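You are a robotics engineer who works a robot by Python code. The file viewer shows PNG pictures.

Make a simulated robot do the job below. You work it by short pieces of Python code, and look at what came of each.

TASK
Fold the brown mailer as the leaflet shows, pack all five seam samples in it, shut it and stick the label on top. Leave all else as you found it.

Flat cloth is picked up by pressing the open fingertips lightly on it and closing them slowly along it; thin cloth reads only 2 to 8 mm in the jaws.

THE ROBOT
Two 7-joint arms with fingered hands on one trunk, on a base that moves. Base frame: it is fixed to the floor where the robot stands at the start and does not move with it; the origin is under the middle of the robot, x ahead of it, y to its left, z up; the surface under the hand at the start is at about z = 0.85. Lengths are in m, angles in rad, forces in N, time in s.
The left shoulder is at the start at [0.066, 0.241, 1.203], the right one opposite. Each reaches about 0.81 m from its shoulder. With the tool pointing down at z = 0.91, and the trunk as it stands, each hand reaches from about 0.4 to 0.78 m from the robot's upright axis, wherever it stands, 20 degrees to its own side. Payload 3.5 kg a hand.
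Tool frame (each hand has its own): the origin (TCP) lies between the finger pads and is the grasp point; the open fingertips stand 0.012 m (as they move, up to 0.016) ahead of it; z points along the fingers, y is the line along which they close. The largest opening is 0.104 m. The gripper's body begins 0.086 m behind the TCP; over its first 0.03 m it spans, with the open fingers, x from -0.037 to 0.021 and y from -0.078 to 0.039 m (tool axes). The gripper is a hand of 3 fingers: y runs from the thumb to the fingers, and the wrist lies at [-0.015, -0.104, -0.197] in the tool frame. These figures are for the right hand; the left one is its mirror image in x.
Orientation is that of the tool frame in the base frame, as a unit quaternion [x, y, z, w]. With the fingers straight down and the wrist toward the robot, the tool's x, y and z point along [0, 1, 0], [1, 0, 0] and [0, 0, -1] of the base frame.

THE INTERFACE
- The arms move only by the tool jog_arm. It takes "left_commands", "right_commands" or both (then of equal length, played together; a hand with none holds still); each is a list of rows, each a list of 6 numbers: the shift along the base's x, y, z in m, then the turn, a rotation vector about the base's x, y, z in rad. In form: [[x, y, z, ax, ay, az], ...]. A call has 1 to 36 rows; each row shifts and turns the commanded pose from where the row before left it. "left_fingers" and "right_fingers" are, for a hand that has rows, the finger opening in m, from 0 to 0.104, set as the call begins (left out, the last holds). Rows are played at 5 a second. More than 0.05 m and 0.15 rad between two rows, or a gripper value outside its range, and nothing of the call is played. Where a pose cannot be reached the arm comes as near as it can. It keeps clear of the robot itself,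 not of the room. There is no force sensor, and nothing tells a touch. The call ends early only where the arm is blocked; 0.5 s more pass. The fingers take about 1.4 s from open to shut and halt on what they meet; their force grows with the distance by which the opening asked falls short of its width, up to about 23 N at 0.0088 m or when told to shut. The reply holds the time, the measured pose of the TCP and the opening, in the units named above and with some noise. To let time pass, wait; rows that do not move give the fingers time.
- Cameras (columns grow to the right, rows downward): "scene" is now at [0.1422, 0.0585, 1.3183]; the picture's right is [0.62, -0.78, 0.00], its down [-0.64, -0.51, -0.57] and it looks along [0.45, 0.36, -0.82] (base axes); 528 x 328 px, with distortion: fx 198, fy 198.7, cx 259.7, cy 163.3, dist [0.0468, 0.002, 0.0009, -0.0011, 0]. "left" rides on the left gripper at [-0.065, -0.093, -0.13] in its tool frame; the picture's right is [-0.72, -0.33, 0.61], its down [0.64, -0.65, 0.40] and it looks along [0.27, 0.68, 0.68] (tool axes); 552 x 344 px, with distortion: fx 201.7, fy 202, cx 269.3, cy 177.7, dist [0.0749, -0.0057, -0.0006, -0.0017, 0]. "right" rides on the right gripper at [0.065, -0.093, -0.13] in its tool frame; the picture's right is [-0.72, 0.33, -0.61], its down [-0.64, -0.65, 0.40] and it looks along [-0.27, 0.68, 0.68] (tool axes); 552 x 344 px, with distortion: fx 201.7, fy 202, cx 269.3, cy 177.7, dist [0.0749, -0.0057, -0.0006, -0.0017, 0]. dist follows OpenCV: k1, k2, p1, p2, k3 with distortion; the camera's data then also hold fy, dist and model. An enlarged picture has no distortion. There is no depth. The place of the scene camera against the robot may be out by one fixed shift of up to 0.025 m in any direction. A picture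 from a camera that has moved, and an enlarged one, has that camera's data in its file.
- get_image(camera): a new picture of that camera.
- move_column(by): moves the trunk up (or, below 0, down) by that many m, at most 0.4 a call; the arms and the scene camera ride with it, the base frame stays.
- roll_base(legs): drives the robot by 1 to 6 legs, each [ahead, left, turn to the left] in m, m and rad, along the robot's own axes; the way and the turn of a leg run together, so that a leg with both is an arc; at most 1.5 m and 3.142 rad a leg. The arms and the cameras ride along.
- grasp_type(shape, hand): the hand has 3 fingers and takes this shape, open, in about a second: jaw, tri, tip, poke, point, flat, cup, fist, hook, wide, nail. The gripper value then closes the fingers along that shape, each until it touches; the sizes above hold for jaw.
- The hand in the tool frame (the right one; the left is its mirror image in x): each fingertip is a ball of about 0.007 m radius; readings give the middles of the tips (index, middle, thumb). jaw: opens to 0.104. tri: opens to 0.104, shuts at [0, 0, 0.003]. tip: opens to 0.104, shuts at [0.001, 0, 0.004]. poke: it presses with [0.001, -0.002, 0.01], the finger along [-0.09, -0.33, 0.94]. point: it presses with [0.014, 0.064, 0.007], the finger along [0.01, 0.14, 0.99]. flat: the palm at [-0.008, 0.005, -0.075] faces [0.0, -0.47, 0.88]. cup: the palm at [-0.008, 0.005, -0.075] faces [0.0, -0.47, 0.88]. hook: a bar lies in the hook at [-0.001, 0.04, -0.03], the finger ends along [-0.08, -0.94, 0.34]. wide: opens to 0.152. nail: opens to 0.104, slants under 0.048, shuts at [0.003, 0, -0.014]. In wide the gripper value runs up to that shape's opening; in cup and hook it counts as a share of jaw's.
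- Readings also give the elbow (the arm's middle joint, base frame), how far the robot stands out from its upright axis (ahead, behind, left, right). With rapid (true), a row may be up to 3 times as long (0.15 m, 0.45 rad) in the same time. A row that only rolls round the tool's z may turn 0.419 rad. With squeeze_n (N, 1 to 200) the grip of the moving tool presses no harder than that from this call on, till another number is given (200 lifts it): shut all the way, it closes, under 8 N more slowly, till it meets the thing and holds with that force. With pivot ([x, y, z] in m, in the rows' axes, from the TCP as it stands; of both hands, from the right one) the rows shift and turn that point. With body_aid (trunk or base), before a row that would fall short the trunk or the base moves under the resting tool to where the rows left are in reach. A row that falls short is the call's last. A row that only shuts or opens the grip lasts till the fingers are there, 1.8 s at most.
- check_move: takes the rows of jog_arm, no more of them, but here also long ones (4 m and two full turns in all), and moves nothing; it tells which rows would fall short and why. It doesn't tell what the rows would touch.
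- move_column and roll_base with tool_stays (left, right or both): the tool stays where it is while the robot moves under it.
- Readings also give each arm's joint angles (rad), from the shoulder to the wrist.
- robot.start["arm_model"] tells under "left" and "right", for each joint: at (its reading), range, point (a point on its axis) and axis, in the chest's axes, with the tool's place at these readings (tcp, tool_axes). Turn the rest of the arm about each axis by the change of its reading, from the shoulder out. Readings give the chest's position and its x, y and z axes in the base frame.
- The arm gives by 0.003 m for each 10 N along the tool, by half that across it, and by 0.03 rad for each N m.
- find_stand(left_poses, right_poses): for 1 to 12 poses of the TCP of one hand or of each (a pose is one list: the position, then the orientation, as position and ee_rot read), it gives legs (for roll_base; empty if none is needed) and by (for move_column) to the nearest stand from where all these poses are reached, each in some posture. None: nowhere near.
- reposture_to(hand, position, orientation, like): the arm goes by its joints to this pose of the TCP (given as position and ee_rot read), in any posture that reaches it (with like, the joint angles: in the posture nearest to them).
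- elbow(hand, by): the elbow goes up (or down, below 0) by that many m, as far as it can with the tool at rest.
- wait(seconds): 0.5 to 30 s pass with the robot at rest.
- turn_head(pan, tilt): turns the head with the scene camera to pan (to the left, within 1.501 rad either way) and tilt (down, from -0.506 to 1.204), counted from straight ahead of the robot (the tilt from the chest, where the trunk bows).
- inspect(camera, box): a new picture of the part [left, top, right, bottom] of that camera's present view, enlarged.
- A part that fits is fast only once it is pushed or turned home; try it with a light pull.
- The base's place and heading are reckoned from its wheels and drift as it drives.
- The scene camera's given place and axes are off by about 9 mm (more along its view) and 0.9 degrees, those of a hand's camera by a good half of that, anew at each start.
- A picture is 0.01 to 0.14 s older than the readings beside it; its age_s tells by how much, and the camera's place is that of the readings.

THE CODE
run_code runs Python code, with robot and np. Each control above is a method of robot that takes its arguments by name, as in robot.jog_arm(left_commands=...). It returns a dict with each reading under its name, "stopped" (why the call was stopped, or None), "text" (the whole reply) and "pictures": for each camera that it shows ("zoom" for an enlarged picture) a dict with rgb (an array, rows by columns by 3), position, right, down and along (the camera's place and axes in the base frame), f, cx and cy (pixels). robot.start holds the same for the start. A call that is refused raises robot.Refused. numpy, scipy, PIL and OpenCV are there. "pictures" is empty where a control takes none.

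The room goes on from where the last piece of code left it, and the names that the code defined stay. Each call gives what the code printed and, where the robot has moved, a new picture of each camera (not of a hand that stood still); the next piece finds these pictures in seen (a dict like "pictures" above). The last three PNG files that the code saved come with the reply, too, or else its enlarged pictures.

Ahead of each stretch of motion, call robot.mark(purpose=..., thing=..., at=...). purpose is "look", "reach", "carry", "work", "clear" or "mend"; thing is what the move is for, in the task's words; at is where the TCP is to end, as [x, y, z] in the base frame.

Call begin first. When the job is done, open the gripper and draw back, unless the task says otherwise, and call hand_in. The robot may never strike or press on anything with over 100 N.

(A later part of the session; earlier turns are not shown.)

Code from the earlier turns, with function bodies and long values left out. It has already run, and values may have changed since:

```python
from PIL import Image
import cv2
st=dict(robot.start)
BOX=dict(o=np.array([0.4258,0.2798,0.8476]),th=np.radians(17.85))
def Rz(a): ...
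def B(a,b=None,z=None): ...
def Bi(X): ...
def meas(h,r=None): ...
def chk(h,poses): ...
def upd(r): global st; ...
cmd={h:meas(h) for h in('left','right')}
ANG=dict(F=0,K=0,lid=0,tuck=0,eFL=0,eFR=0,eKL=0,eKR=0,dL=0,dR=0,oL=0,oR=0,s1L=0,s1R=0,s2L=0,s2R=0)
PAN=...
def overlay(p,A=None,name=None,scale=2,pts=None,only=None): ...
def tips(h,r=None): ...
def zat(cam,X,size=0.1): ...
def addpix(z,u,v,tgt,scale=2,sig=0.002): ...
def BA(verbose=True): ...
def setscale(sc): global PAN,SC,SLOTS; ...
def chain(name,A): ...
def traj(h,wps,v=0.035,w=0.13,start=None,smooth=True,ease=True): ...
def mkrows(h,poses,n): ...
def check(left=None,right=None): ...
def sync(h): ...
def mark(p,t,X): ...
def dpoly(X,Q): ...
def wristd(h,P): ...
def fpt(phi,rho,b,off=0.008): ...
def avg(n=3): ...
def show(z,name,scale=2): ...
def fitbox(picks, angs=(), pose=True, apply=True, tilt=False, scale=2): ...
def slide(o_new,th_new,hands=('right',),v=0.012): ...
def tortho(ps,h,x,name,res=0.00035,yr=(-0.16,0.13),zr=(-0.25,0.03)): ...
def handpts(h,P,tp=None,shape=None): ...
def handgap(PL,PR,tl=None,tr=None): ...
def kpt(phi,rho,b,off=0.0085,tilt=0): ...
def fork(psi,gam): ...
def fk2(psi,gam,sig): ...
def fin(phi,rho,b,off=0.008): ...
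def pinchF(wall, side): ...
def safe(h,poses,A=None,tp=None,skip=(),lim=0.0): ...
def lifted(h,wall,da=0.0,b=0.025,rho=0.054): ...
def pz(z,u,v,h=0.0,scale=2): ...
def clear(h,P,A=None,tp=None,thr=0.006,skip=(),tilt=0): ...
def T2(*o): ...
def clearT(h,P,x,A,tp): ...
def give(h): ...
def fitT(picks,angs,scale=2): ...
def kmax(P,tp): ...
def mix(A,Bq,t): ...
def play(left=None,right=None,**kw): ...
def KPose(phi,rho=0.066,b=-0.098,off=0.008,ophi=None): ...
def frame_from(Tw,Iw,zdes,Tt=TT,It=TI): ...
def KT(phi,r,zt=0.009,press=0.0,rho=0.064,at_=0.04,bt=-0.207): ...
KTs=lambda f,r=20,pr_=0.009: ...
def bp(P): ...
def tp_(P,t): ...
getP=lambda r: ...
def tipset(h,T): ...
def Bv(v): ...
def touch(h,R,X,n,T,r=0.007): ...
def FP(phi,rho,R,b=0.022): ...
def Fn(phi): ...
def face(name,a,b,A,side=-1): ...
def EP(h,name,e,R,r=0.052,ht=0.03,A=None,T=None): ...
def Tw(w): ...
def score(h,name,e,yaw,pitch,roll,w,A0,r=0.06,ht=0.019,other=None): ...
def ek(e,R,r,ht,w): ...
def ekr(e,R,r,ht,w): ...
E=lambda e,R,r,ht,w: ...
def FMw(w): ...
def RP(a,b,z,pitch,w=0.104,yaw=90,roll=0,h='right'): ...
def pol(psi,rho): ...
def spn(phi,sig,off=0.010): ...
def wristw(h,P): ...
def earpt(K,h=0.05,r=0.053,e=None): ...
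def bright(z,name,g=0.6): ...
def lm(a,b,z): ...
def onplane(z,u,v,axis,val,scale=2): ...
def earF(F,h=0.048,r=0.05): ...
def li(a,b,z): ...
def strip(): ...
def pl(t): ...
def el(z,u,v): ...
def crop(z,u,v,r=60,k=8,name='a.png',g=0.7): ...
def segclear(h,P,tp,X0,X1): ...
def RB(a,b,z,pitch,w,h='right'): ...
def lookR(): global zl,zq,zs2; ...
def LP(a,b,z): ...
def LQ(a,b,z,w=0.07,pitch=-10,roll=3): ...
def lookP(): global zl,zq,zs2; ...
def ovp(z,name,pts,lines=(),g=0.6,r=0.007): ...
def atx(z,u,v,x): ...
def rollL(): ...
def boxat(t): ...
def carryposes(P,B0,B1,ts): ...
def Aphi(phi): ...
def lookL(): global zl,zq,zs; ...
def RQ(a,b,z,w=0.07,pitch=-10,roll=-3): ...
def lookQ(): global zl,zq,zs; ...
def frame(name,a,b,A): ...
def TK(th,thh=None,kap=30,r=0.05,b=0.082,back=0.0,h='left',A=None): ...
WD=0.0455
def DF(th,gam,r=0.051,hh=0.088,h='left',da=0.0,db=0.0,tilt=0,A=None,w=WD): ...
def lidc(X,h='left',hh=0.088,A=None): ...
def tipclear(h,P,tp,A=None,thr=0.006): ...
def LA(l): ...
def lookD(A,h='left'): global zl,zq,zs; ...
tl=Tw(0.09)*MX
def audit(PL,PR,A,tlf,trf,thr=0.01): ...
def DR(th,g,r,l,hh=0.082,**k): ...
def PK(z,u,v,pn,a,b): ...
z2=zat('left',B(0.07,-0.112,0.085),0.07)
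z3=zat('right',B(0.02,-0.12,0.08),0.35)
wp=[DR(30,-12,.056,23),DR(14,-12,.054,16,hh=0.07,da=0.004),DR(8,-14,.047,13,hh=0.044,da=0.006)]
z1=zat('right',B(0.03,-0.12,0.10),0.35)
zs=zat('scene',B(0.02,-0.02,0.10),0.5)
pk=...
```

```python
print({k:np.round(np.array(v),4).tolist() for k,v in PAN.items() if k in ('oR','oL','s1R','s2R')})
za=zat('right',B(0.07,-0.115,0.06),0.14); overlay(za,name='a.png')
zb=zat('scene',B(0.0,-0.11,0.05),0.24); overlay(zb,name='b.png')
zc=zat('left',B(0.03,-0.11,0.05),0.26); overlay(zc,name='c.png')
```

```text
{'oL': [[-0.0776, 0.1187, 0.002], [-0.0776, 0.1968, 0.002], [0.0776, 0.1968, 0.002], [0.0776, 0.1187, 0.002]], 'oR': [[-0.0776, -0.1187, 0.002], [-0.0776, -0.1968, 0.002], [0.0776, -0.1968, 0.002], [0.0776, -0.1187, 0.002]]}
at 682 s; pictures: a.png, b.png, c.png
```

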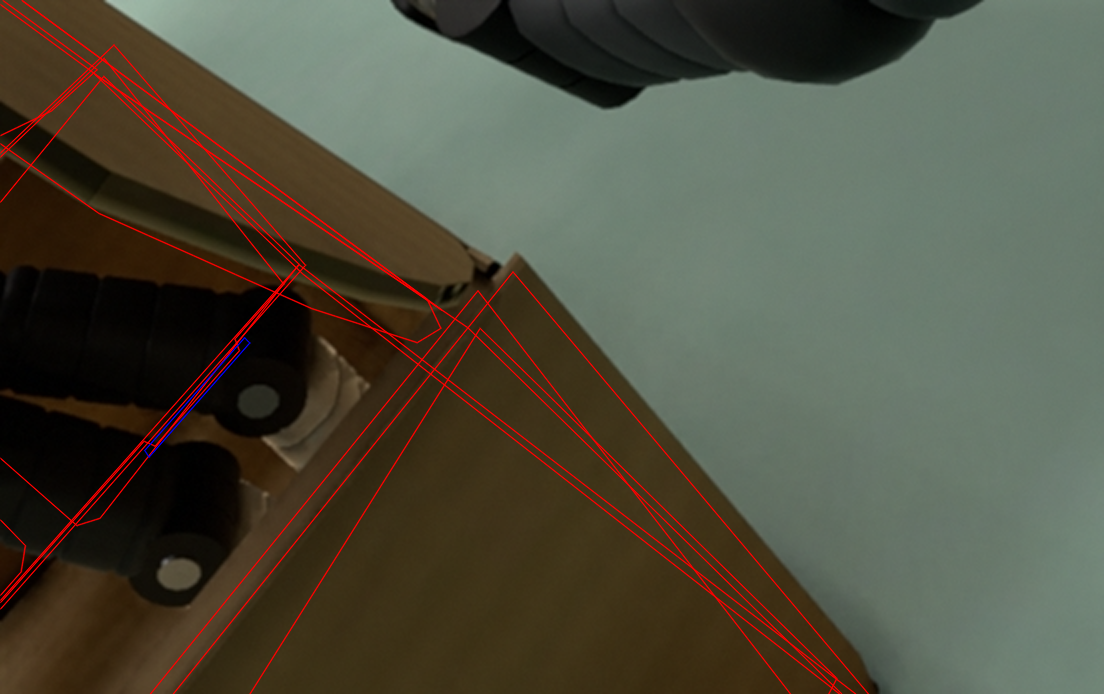

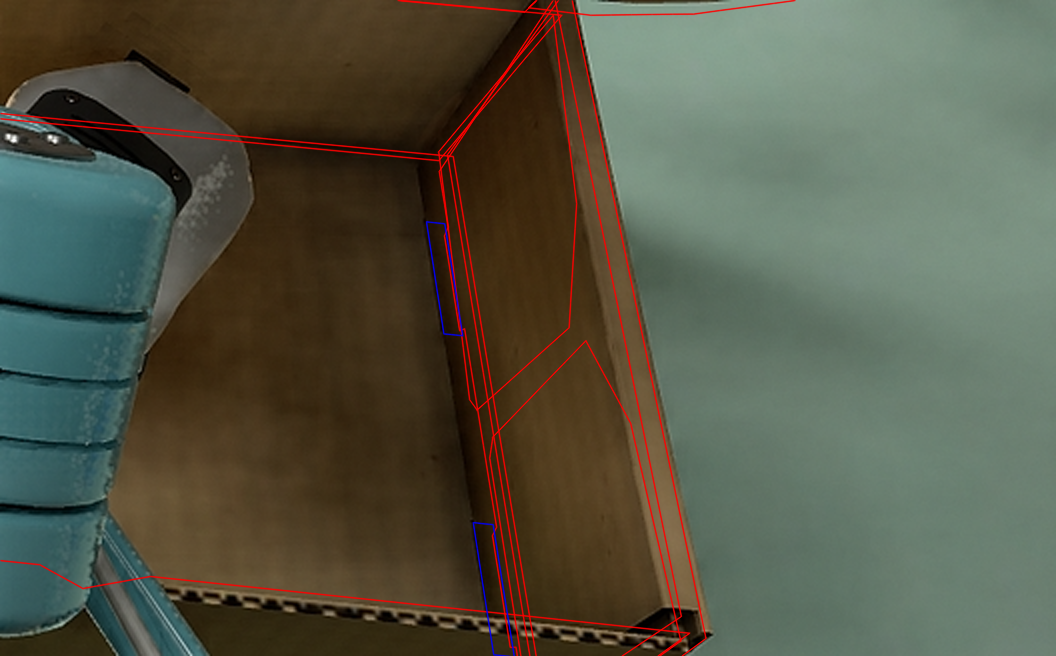

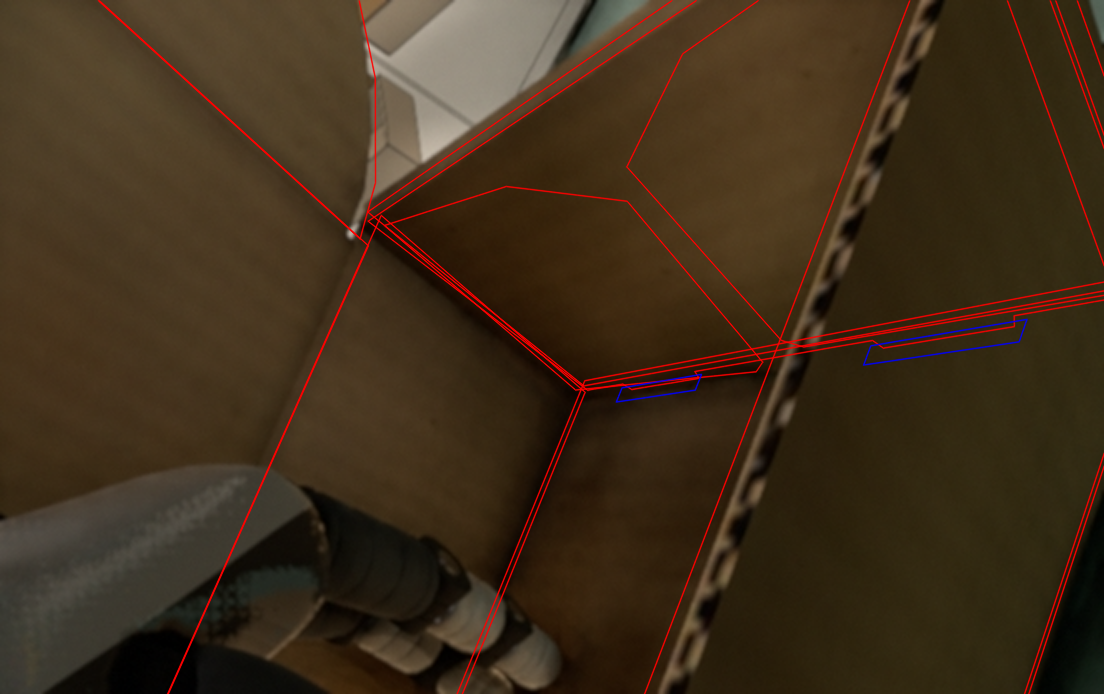

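```python
BOX['o']=BOX['o']+Rz(BOX['th'])@np.array([0.001,0,0]); ANG.update(K=91,lid=10.5,dR=8)
wp=[DR(8,-14,.046,12,hh=0.043),DR(22,-13,.046,14,hh=0.044),DR(36,-11,.046,15,hh=0.048),DR(48,-8,.046,14,hh=0.054)]
print(chk('right',wp),[clear('right',P,dict(LA(l),dR=t),Tw(WD),0.006) for P,(t,l) in zip(wp,[(8,12),(22,14),(36,15),(48,14)])])
mark('work','right dust flap of the brown mailer',wp[-1][0])
play(right=traj('right',wp,v=0.008,w=0.07))
A=dict(LA(14),dL=91,dR=48)
z1=zat('right',B(0.03,-0.12,0.11),0.3); overlay(z1,name='a.png',pts=tips('right'),A=A)
zs=zat('scene',B(0.02,-0.04,0.10),0.5); overlay(zs,name='b.png',A=A,pts=tips('right')); print(give('right'),give('left'))
```

```text
every row is in reach [{'thumb/dR': -0.001}, {'thumb/dR': 0.002}, {'thumb/dR': 0.004}, {'thumb/dR': 0.005}]
left box [-0.0037  0.0048  0.0125] err [ 0.0002 -0.0018  0.0115] rot [-0.0229 -0.0174 -0.0157] w 0.0898 jaw q [1.107, -0.014, -1.77, 1.6, 0.349, -1.203, 1.161]
    tips [[0.0358, -0.0276, 0.0086], [0.0456, -0.0148, 0.0115], [-0.048, 0.0384, 0.0091]] elbow [-0.1121  0.3353  0.2588]
right box [ 0.0665 -0.1441  0.1309] err [ 0.0015 -0.0024 -0.    ] rot [-0.0037 -0.0004 -0.0003] w 0.0439 jaw q [0.115, 0.529, 0.157, 1.262, 2.258, -1.29, -0.414]
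    tips [[0.0918, -0.1357, 0.144], [0.0971, -0.1355, 0.1269], [0.0393, -0.1458, 0.124]] elbow [-0.2678 -0.289   0.167 ]
stopped None t 684.3
[ 0.0015 -0.0024 -0.    ] [ 0.0002 -0.0018  0.0115]
at 684 s; pictures: scene, right, a.png, b.png
```

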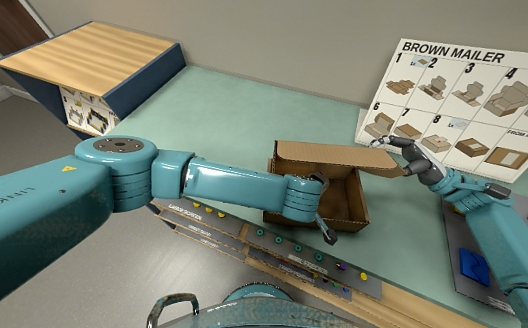

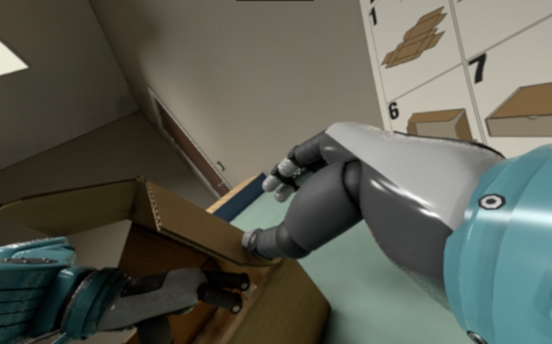

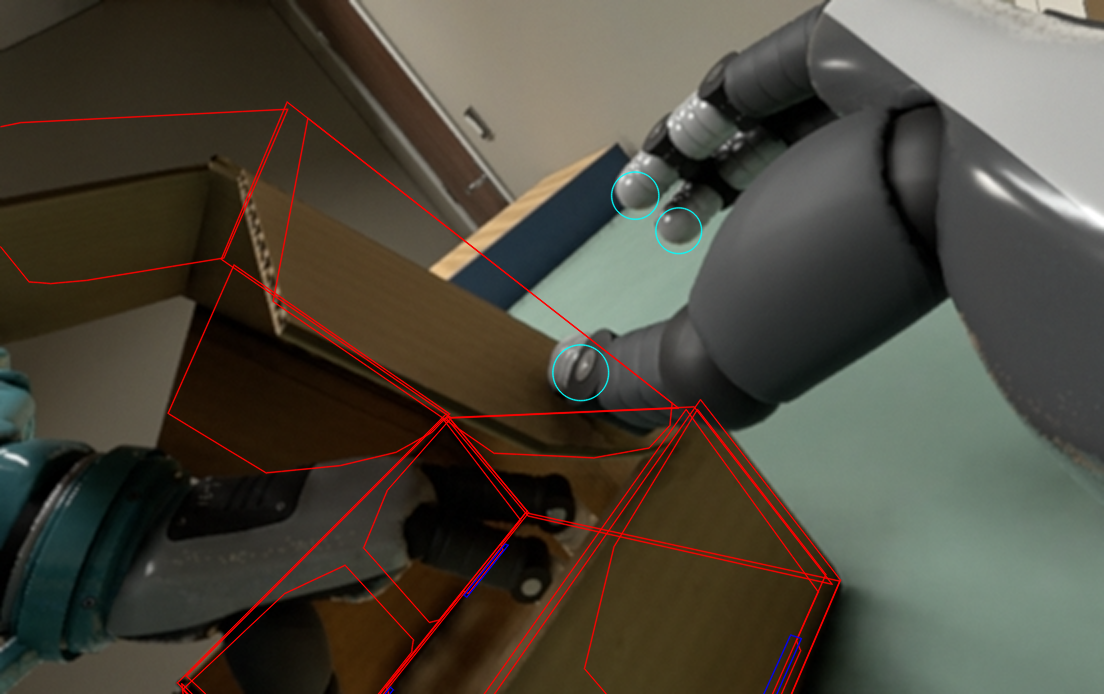

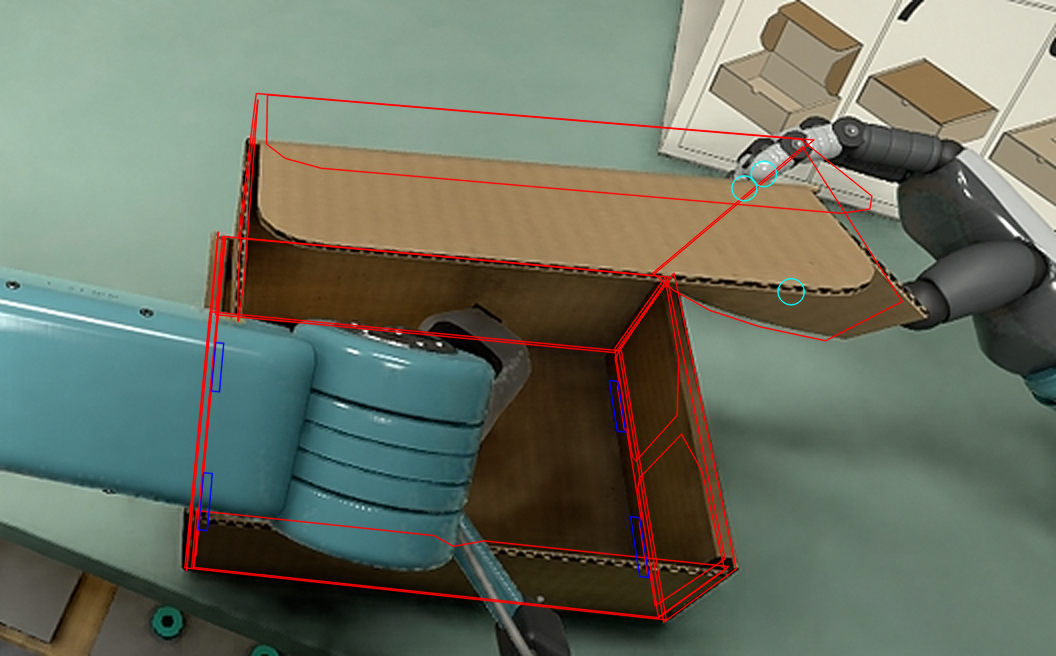

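```python
pk=[PK(zs,249,140,'lid',0.3021,0.1068),PK(zs,927,316,'dR',0.271,-0.1751),PK(zs,846,338,'dR',0.2186,-0.1751),
    PK(z1,215,158,'lid',0.3021,-0.1068),PK(z1,243,173,'dR',0.2957,-0.1068),PK(z1,282,326,'dR',0.271,-0.1751),PK(z1,482,418,'dR',0.2186,-0.1751)]
fitbox(pk,angs=('K','lid','dR'),pose=False)
za=zat('right',B(0.06,-0.12,0.09),0.1); bright(za,'a.png',0.6)
zc=zat('left',B(0.07,-0.112,0.085),0.07); bright(zc,'b.png',0.5)
print(lidc(tips('right'),'right',A=ANG,hh=0.0))
```

```text
move [97.1003 11.387 ] turn None  {'K': 97.1, 'lid': 11.4, 'dR': 32.0} res mm [ 1.2  2.2  3.4  1.8  1.2  2.3 11.1]
[[ 0.0445  0.0289  0.0552]
 [ 0.0441  0.0287  0.0372]
 [-0.0116  0.039   0.0529]]
at 684 s; pictures: a.png, b.png
```

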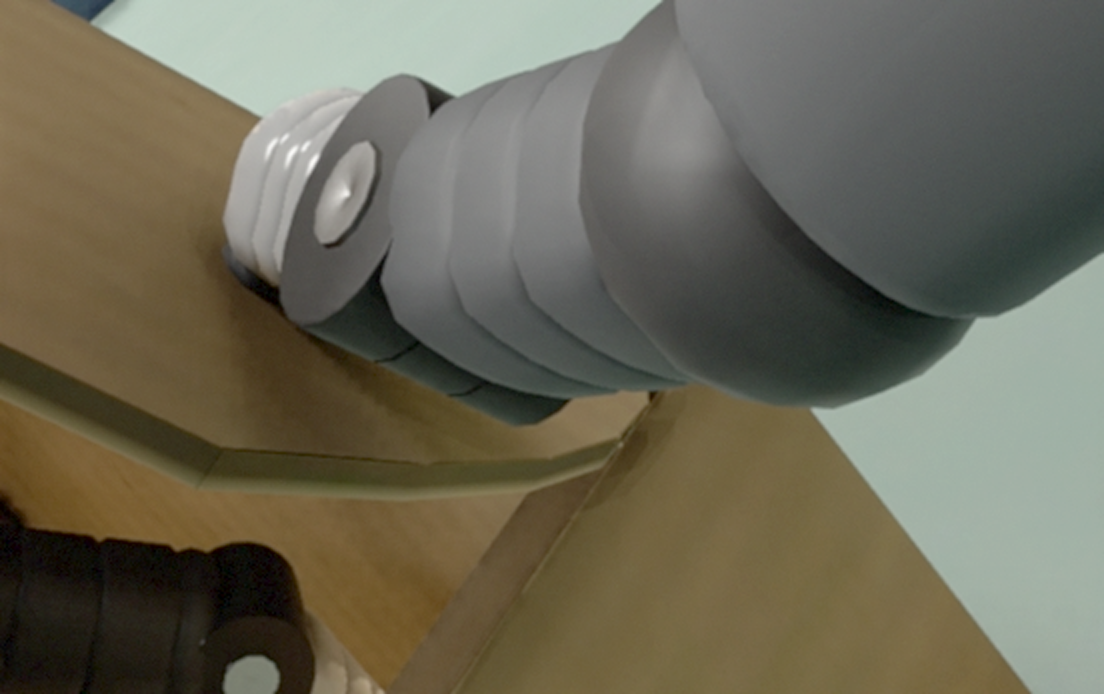

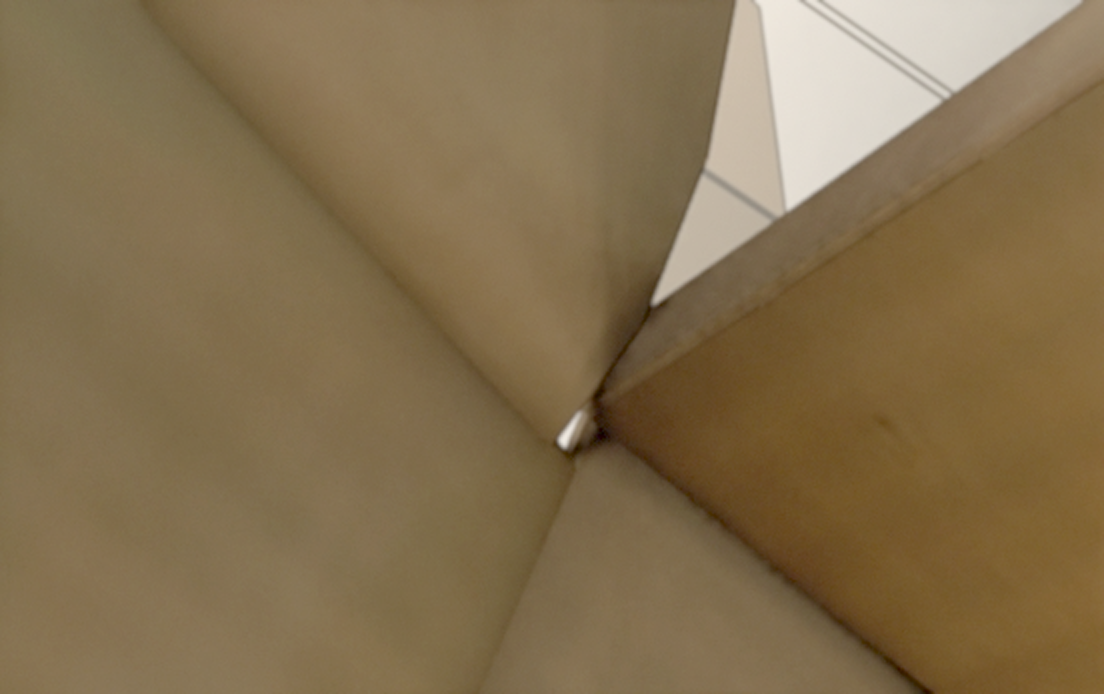

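```python
wp=[DR(58,-6,.047,16,hh=0.054),DR(68,-4,.048,15,hh=0.058)]
print([ (Bi(P[0])-Bi(cmd['right'][0])).round(4) for P in wp])
mark('work','right dust flap of the brown mailer',wp[-1][0])
play(right=traj('right',wp,v=0.005,w=0.07))
A=dict(LA(15),dL=91,dR=66)
z1=zat('right',B(0.03,-0.12,0.11),0.3); overlay(z1,name='a.png',pts=tips('right'),A=A)
zs=zat('scene',B(0.02,-0.04,0.10),0.5); overlay(zs,name='b.png',A=A,pts=tips('right')); print(give('right'),give('left'))
```

```text
[array([-0.0083,  0.004 , -0.0023]), array([-0.0142,  0.0092,  0.0004])]
left box [-0.0039  0.0049  0.0125] err [-0.     -0.0017  0.0115] rot [-0.0229 -0.0174 -0.0157] w 0.0899 jaw q [1.107, -0.016, -1.77, 1.599, 0.351, -1.203, 1.159]
    tips [[0.0356, -0.0275, 0.0086], [0.0454, -0.0148, 0.0115], [-0.0478, 0.0386, 0.0101]] elbow [-0.1121  0.3353  0.2588]
right box [ 0.0506 -0.1355  0.1322] err [-0.0002 -0.0029  0.0009] rot [-0.0069  0.0016  0.0029] w 0.0569 jaw q [0.003, 0.48, 0.208, 1.398, 2.26, -1.204, -0.419]
    tips [[0.0762, -0.1288, 0.1458], [0.0817, -0.1288, 0.1287], [0.0096, -0.1356, 0.1218]] elbow [-0.298  -0.2821  0.16  ]
stopped None t 686.0
[-0.0002 -0.0029  0.0009] [-0.     -0.0017  0.0115]
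at 687 s; pictures: scene, right, a.png, b.png
```

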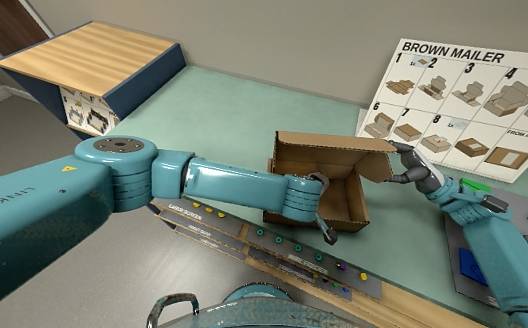

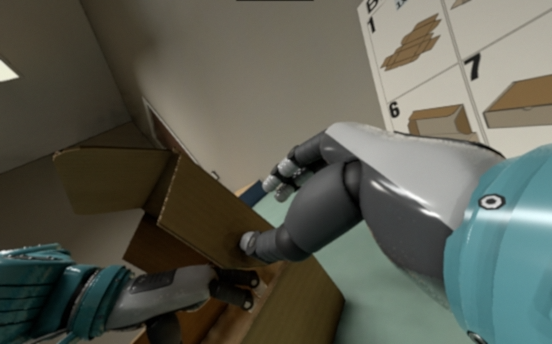

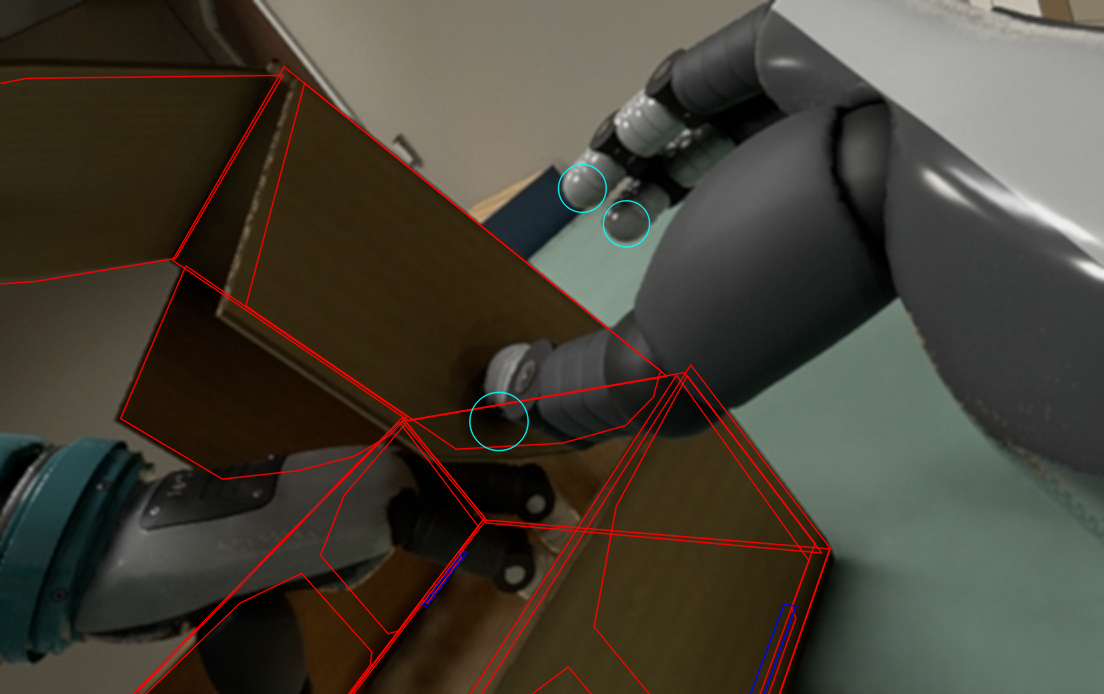

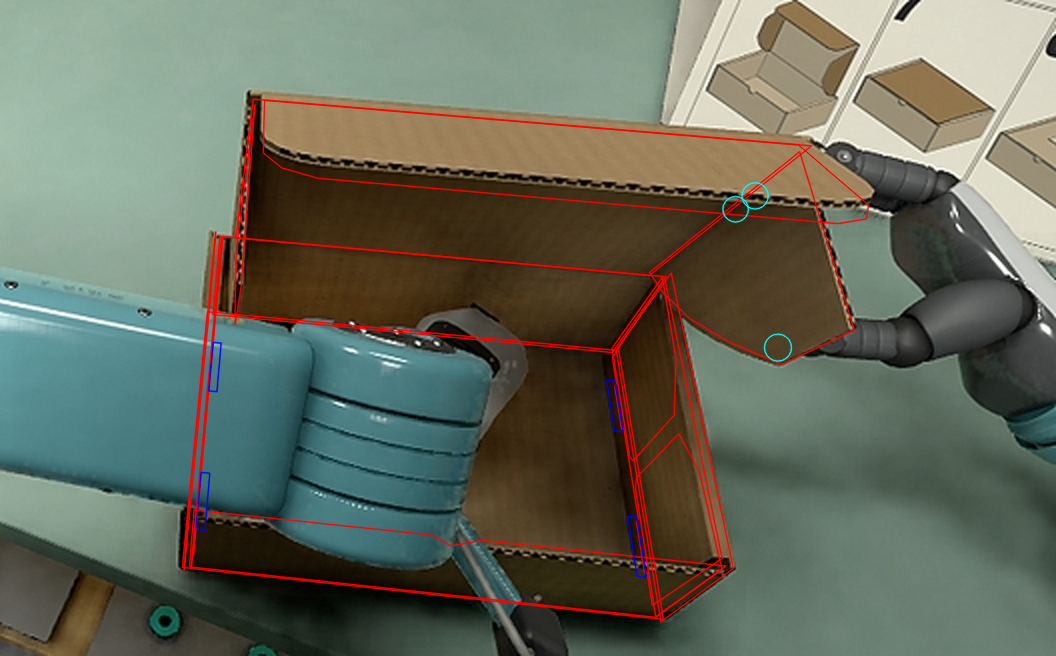

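```python
wp=[DR(82,-1,.05,11,hh=0.069),DR(96,2,.051,8,hh=0.08),DR(110,9,.051,5.5,hh=0.085),DR(122,17,.051,5,hh=0.086),DR(139,31,.051,4.5,hh=0.086)]
print(chk('right',wp), [handgap(meas('left'),P,tl,Tw(WD)) for P in wp+[DR(161,43,.051,4,hh=0.086)]])
mark('work','right dust flap of the brown mailer',wp[-1][0])
play(right=traj('right',wp,v=0.011,w=0.08))
A=dict(LA(5),dL=91,dR=139)
z1=zat('right',B(0.05,-0.10,0.15),0.25); overlay(z1,name='a.png',pts=tips('right'),A=A)
zs=zat('scene',B(0.02,-0.04,0.10),0.5); overlay(zs,name='b.png',A=A,pts=tips('right')); print(give('right'),give('left'),lidc(tips('right'),'right',A=LA(5),hh=0.086))
```

```text
every row is in reach [(0.098, 'finger', 'thumb'), (0.093, 'palm', 'thumb'), (0.087, 'palm', 'thumb'), (0.08, 'palm', 'thumb'), (0.071, 'palm', 'thumb'), (0.066, 'palm', 'thumb')]
left box [-0.0038  0.0048  0.0125] err [ 0.0001 -0.0017  0.0115] rot [-0.021  -0.0168 -0.0145] w 0.0899 jaw q [1.107, -0.016, -1.77, 1.597, 0.351, -1.203, 1.159]
    tips [[0.0357, -0.0275, 0.0085], [0.0455, -0.0147, 0.0114], [-0.0477, 0.0385, 0.0102]] elbow [-0.1101  0.3367  0.262 ]
right box [ 0.0534 -0.0929  0.1624] err [-0.0017 -0.0016 -0.0003] rot [-0.0036 -0.0012  0.0051] w 0.0455 jaw q [-0.368, 0.243, 0.148, 2.042, 1.948, -0.309, -0.11]
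    tips [[0.0797, -0.1036, 0.1712], [0.082, -0.1041, 0.1534], [0.0284, -0.0748, 0.1615]] elbow [-0.4123 -0.2227  0.1471]
stopped None t 689.6
[-0.0017 -0.0016 -0.0003] [ 0.0001 -0.0017  0.0115] [[ 0.0111 -0.0032  0.0064]
 [ 0.0119 -0.0027 -0.0115]
 [-0.0408 -0.032   0.0012]]
at 690 s; pictures: scene, right, a.png, b.png
```

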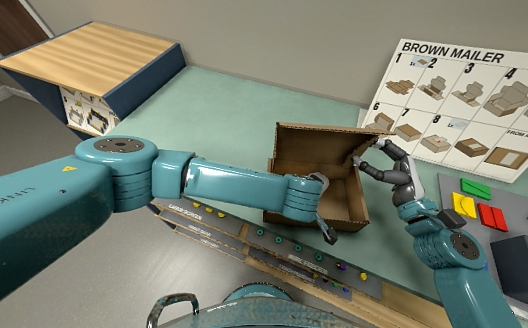

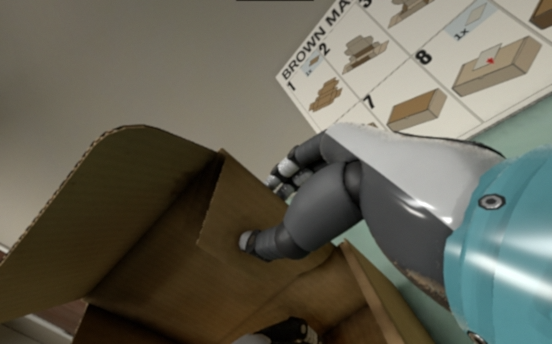

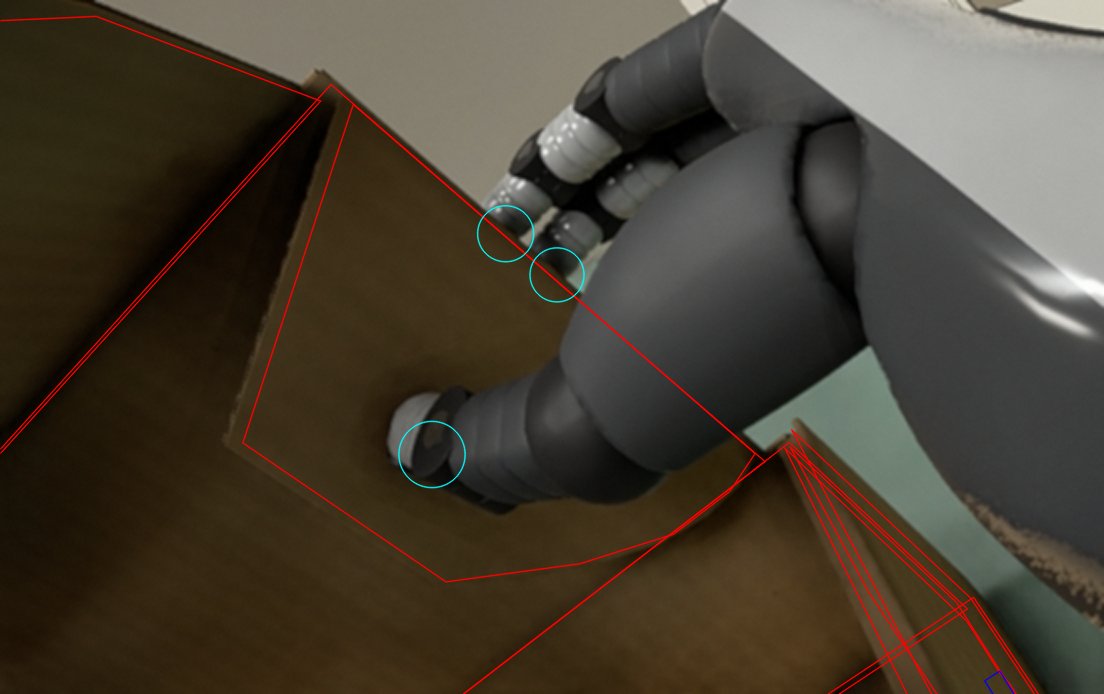

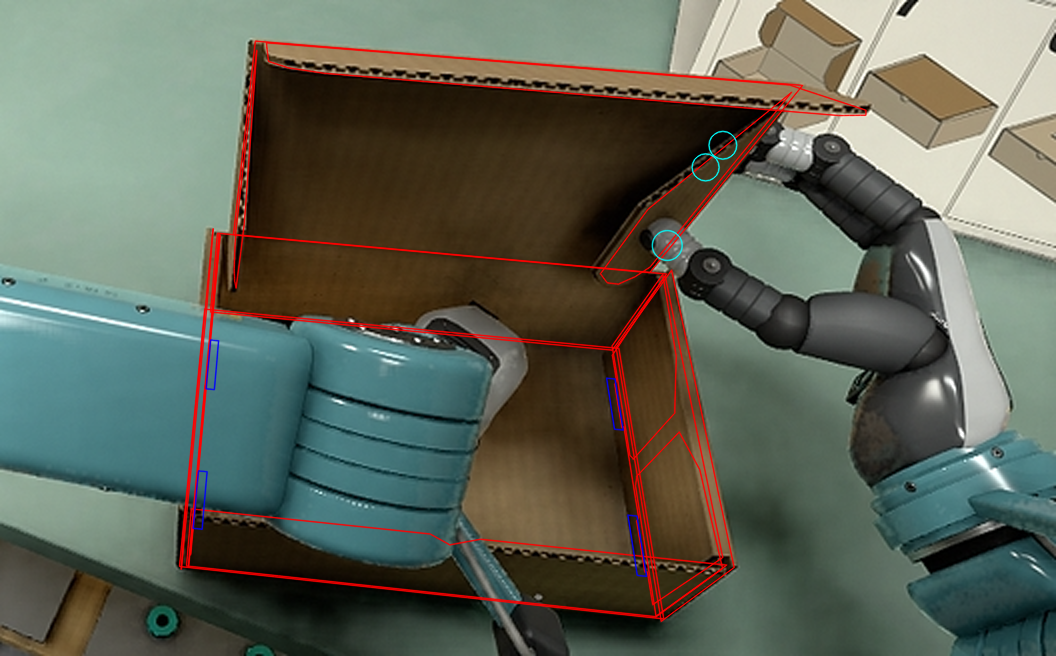

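```python
wp=[DR(153,40,.051,4,hh=0.086),DR(161,43,.051,4,hh=0.086)]
print(chk('right',wp))
mark('work','right dust flap of the brown mailer',wp[-1][0])
play(right=traj('right',wp,v=0.008,w=0.06))
A=dict(LA(3),dL=91,dR=159)
z1=zat('right',B(0.05,-0.10,0.15),0.25); overlay(z1,name='a.png',pts=tips('right'),A=A)
zs=zat('scene',B(0.02,-0.04,0.10),0.5); overlay(zs,name='b.png',A=A,pts=tips('right')); print(give('right'),give('left'),lidc(tips('right'),'right',A=LA(4),hh=0.086))
```

```text
every row is in reach
left box [-0.0036  0.0048  0.0125] err [ 0.0003 -0.0018  0.0115] rot [-0.021  -0.0168 -0.0145] w 0.0899 jaw q [1.107, -0.017, -1.77, 1.595, 0.353, -1.203, 1.159]
    tips [[0.0349, -0.0278, 0.0091], [0.0457, -0.0148, 0.0114], [-0.0487, 0.0366, 0.0097]] elbow [-0.1089  0.3322  0.2619]
right box [ 0.0654 -0.0861  0.1639] err [-0.0015 -0.0025  0.0002] rot [-0.0067 -0.0016  0.0051] w 0.0454 jaw q [-0.375, 0.173, 0.024, 2.094, 1.819, -0.014, -0.096]
    tips [[0.089, -0.1021, 0.1723], [0.091, -0.1028, 0.1545], [0.0455, -0.0627, 0.1614]] elbow [-0.419  -0.2007  0.1461]
stopped None t 691.1
[-0.0015 -0.0025  0.0002] [ 0.0003 -0.0018  0.0115] [[ 0.0189 -0.0047  0.0071]
 [ 0.0197 -0.004  -0.0108]
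 [-0.0253 -0.0441 -0.0008]]
at 691 s; pictures: scene, right, a.png, b.png
```

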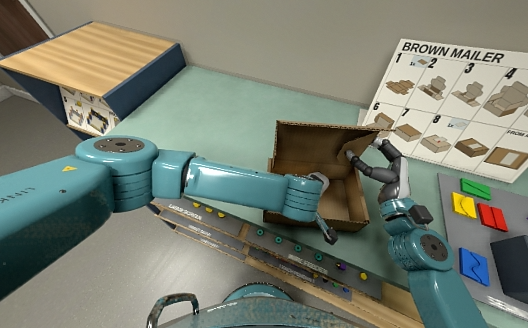

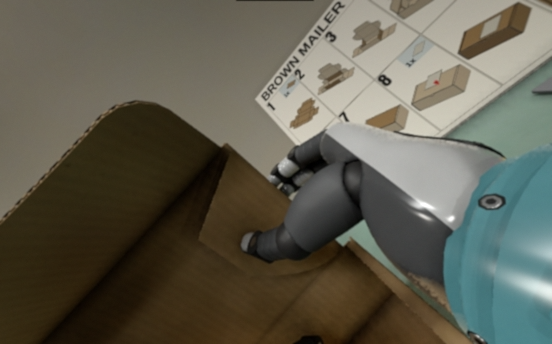

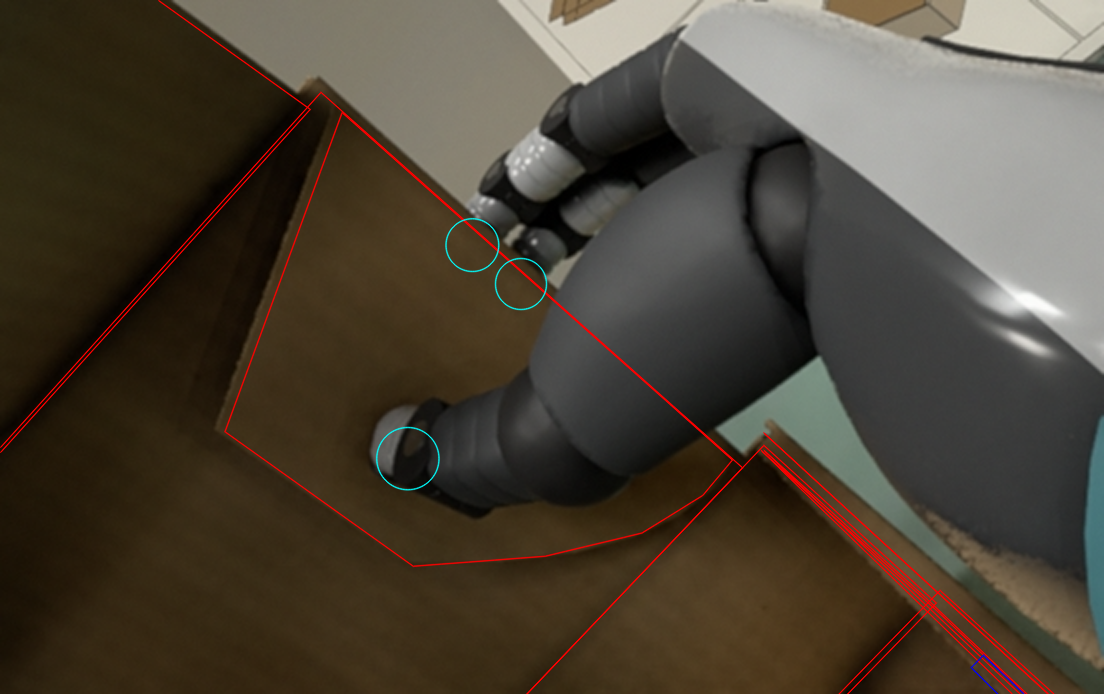

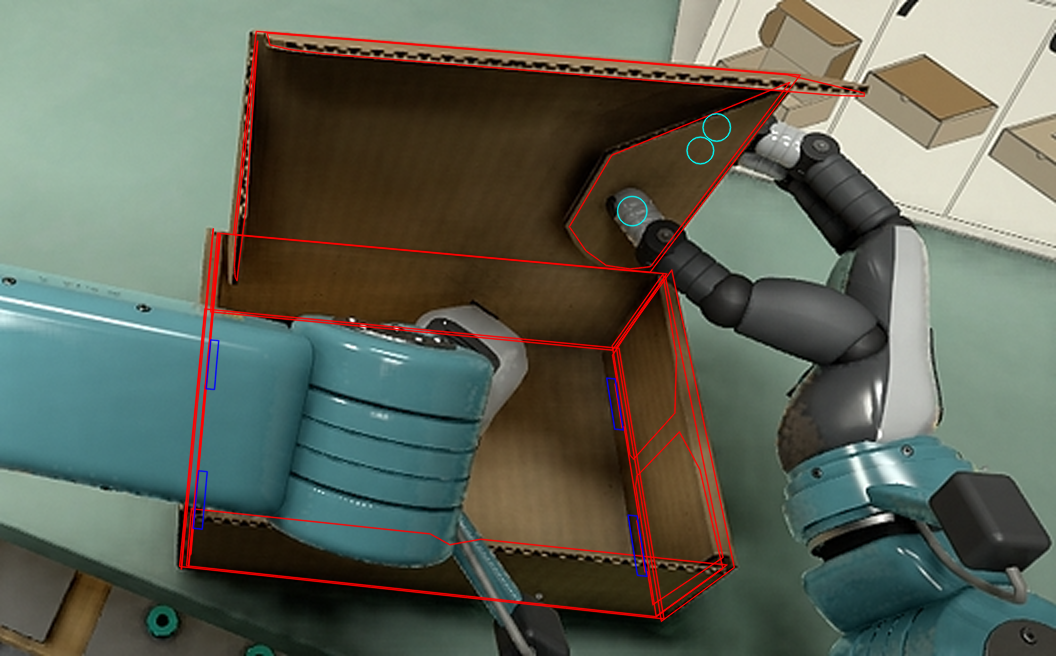

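```python
mark('look','seam samples on the tray',meas('right')[0])
r=robot.turn_head(pan=-0.72,tilt=0.85); upd(r)
r=robot.wait(seconds=1.5); upd(r)
A=dict(LA(3),dL=91,dR=159)
zs=zat('scene',B(0.02,-0.04,0.10),0.5); overlay(zs,name='a.png',A=A,pts=tips('right'))
zt=zat('scene',np.array([0.47,-0.33,0.86]),0.5); show(zt,'b.png') if False else Image.fromarray(cv2.resize(zt['rgb'],None,fx=2,fy=2,interpolation=cv2.INTER_CUBIC)).save('b.png')
print(st['time'] if 'time' in st else list(st.keys()))
```

```text
['stopped', 'text', 'clock', 'left_position', 'left_ee_rot', 'left_width', 'left_shape', 'left_fingertips', 'left_joint angles', 'left_elbow', 'right_position', 'right_ee_rot', 'right_width', 'right_shape', 'right_fingertips', 'right_joint angles', 'right_elbow', 'trunk travel left (down, up)', 'robot x, y, heading', 'stands out', 'chest position', 'chest axes', 'head pan, tilt', 'pictures', 'arm_model', 'taken', "left joints allow a turn about the tool's z of", "right joints allow a turn about the tool's z of"]
at 694 s; pictures: scene, a.png, b.png
```

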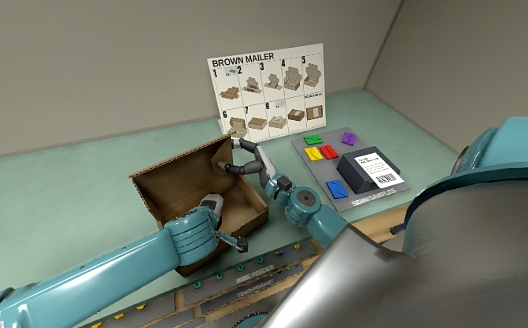

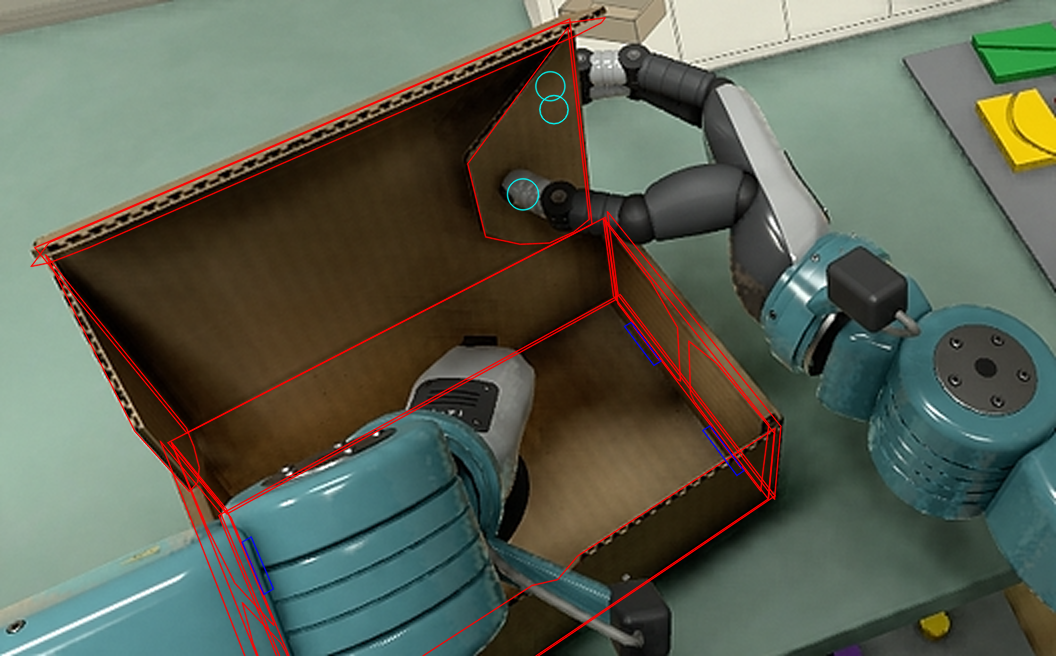

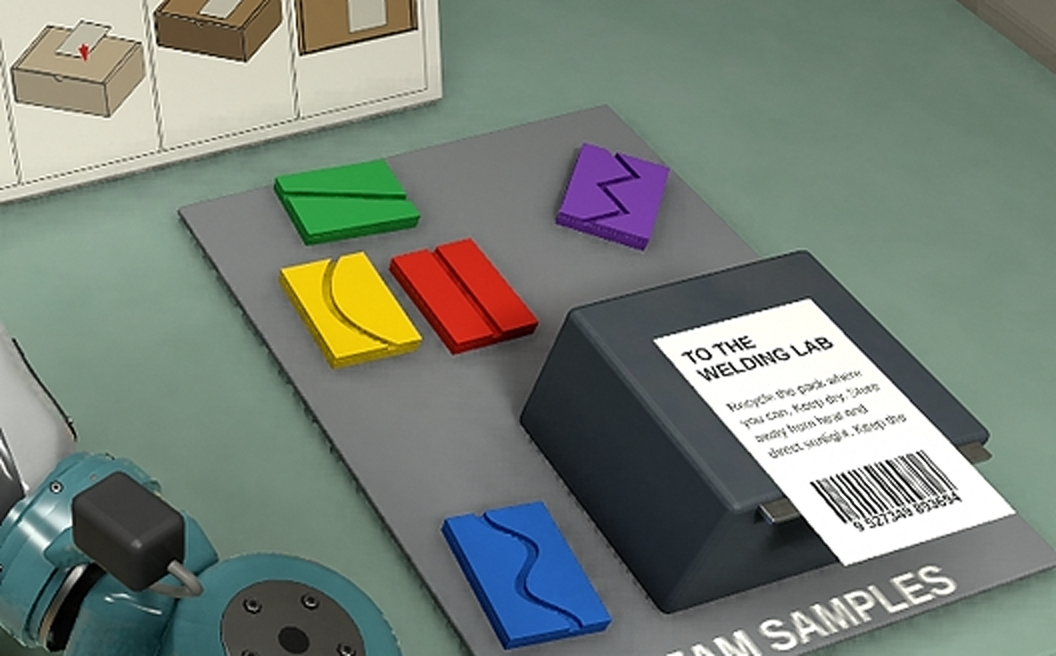

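```python
def sv(z,name,s=2): Image.fromarray(cv2.resize(z['rgb'],None,fx=s,fy=s,interpolation=cv2.INTER_CUBIC)).save(name)
S1=zat('scene',np.array([0.535,-0.30,0.86]),0.2); sv(S1,'a.png')
S2=zat('scene',np.array([0.53,-0.42,0.86]),0.2); sv(S2,'b.png')
S3=zat('scene',np.array([0.355,-0.26,0.86]),0.2); sv(S3,'c.png')
print(S1['position'],S1['f'])
```

```text
[0.1279 0.1145 1.3809] 1189.0
at 694 s; pictures: a.png, b.png, c.png
```

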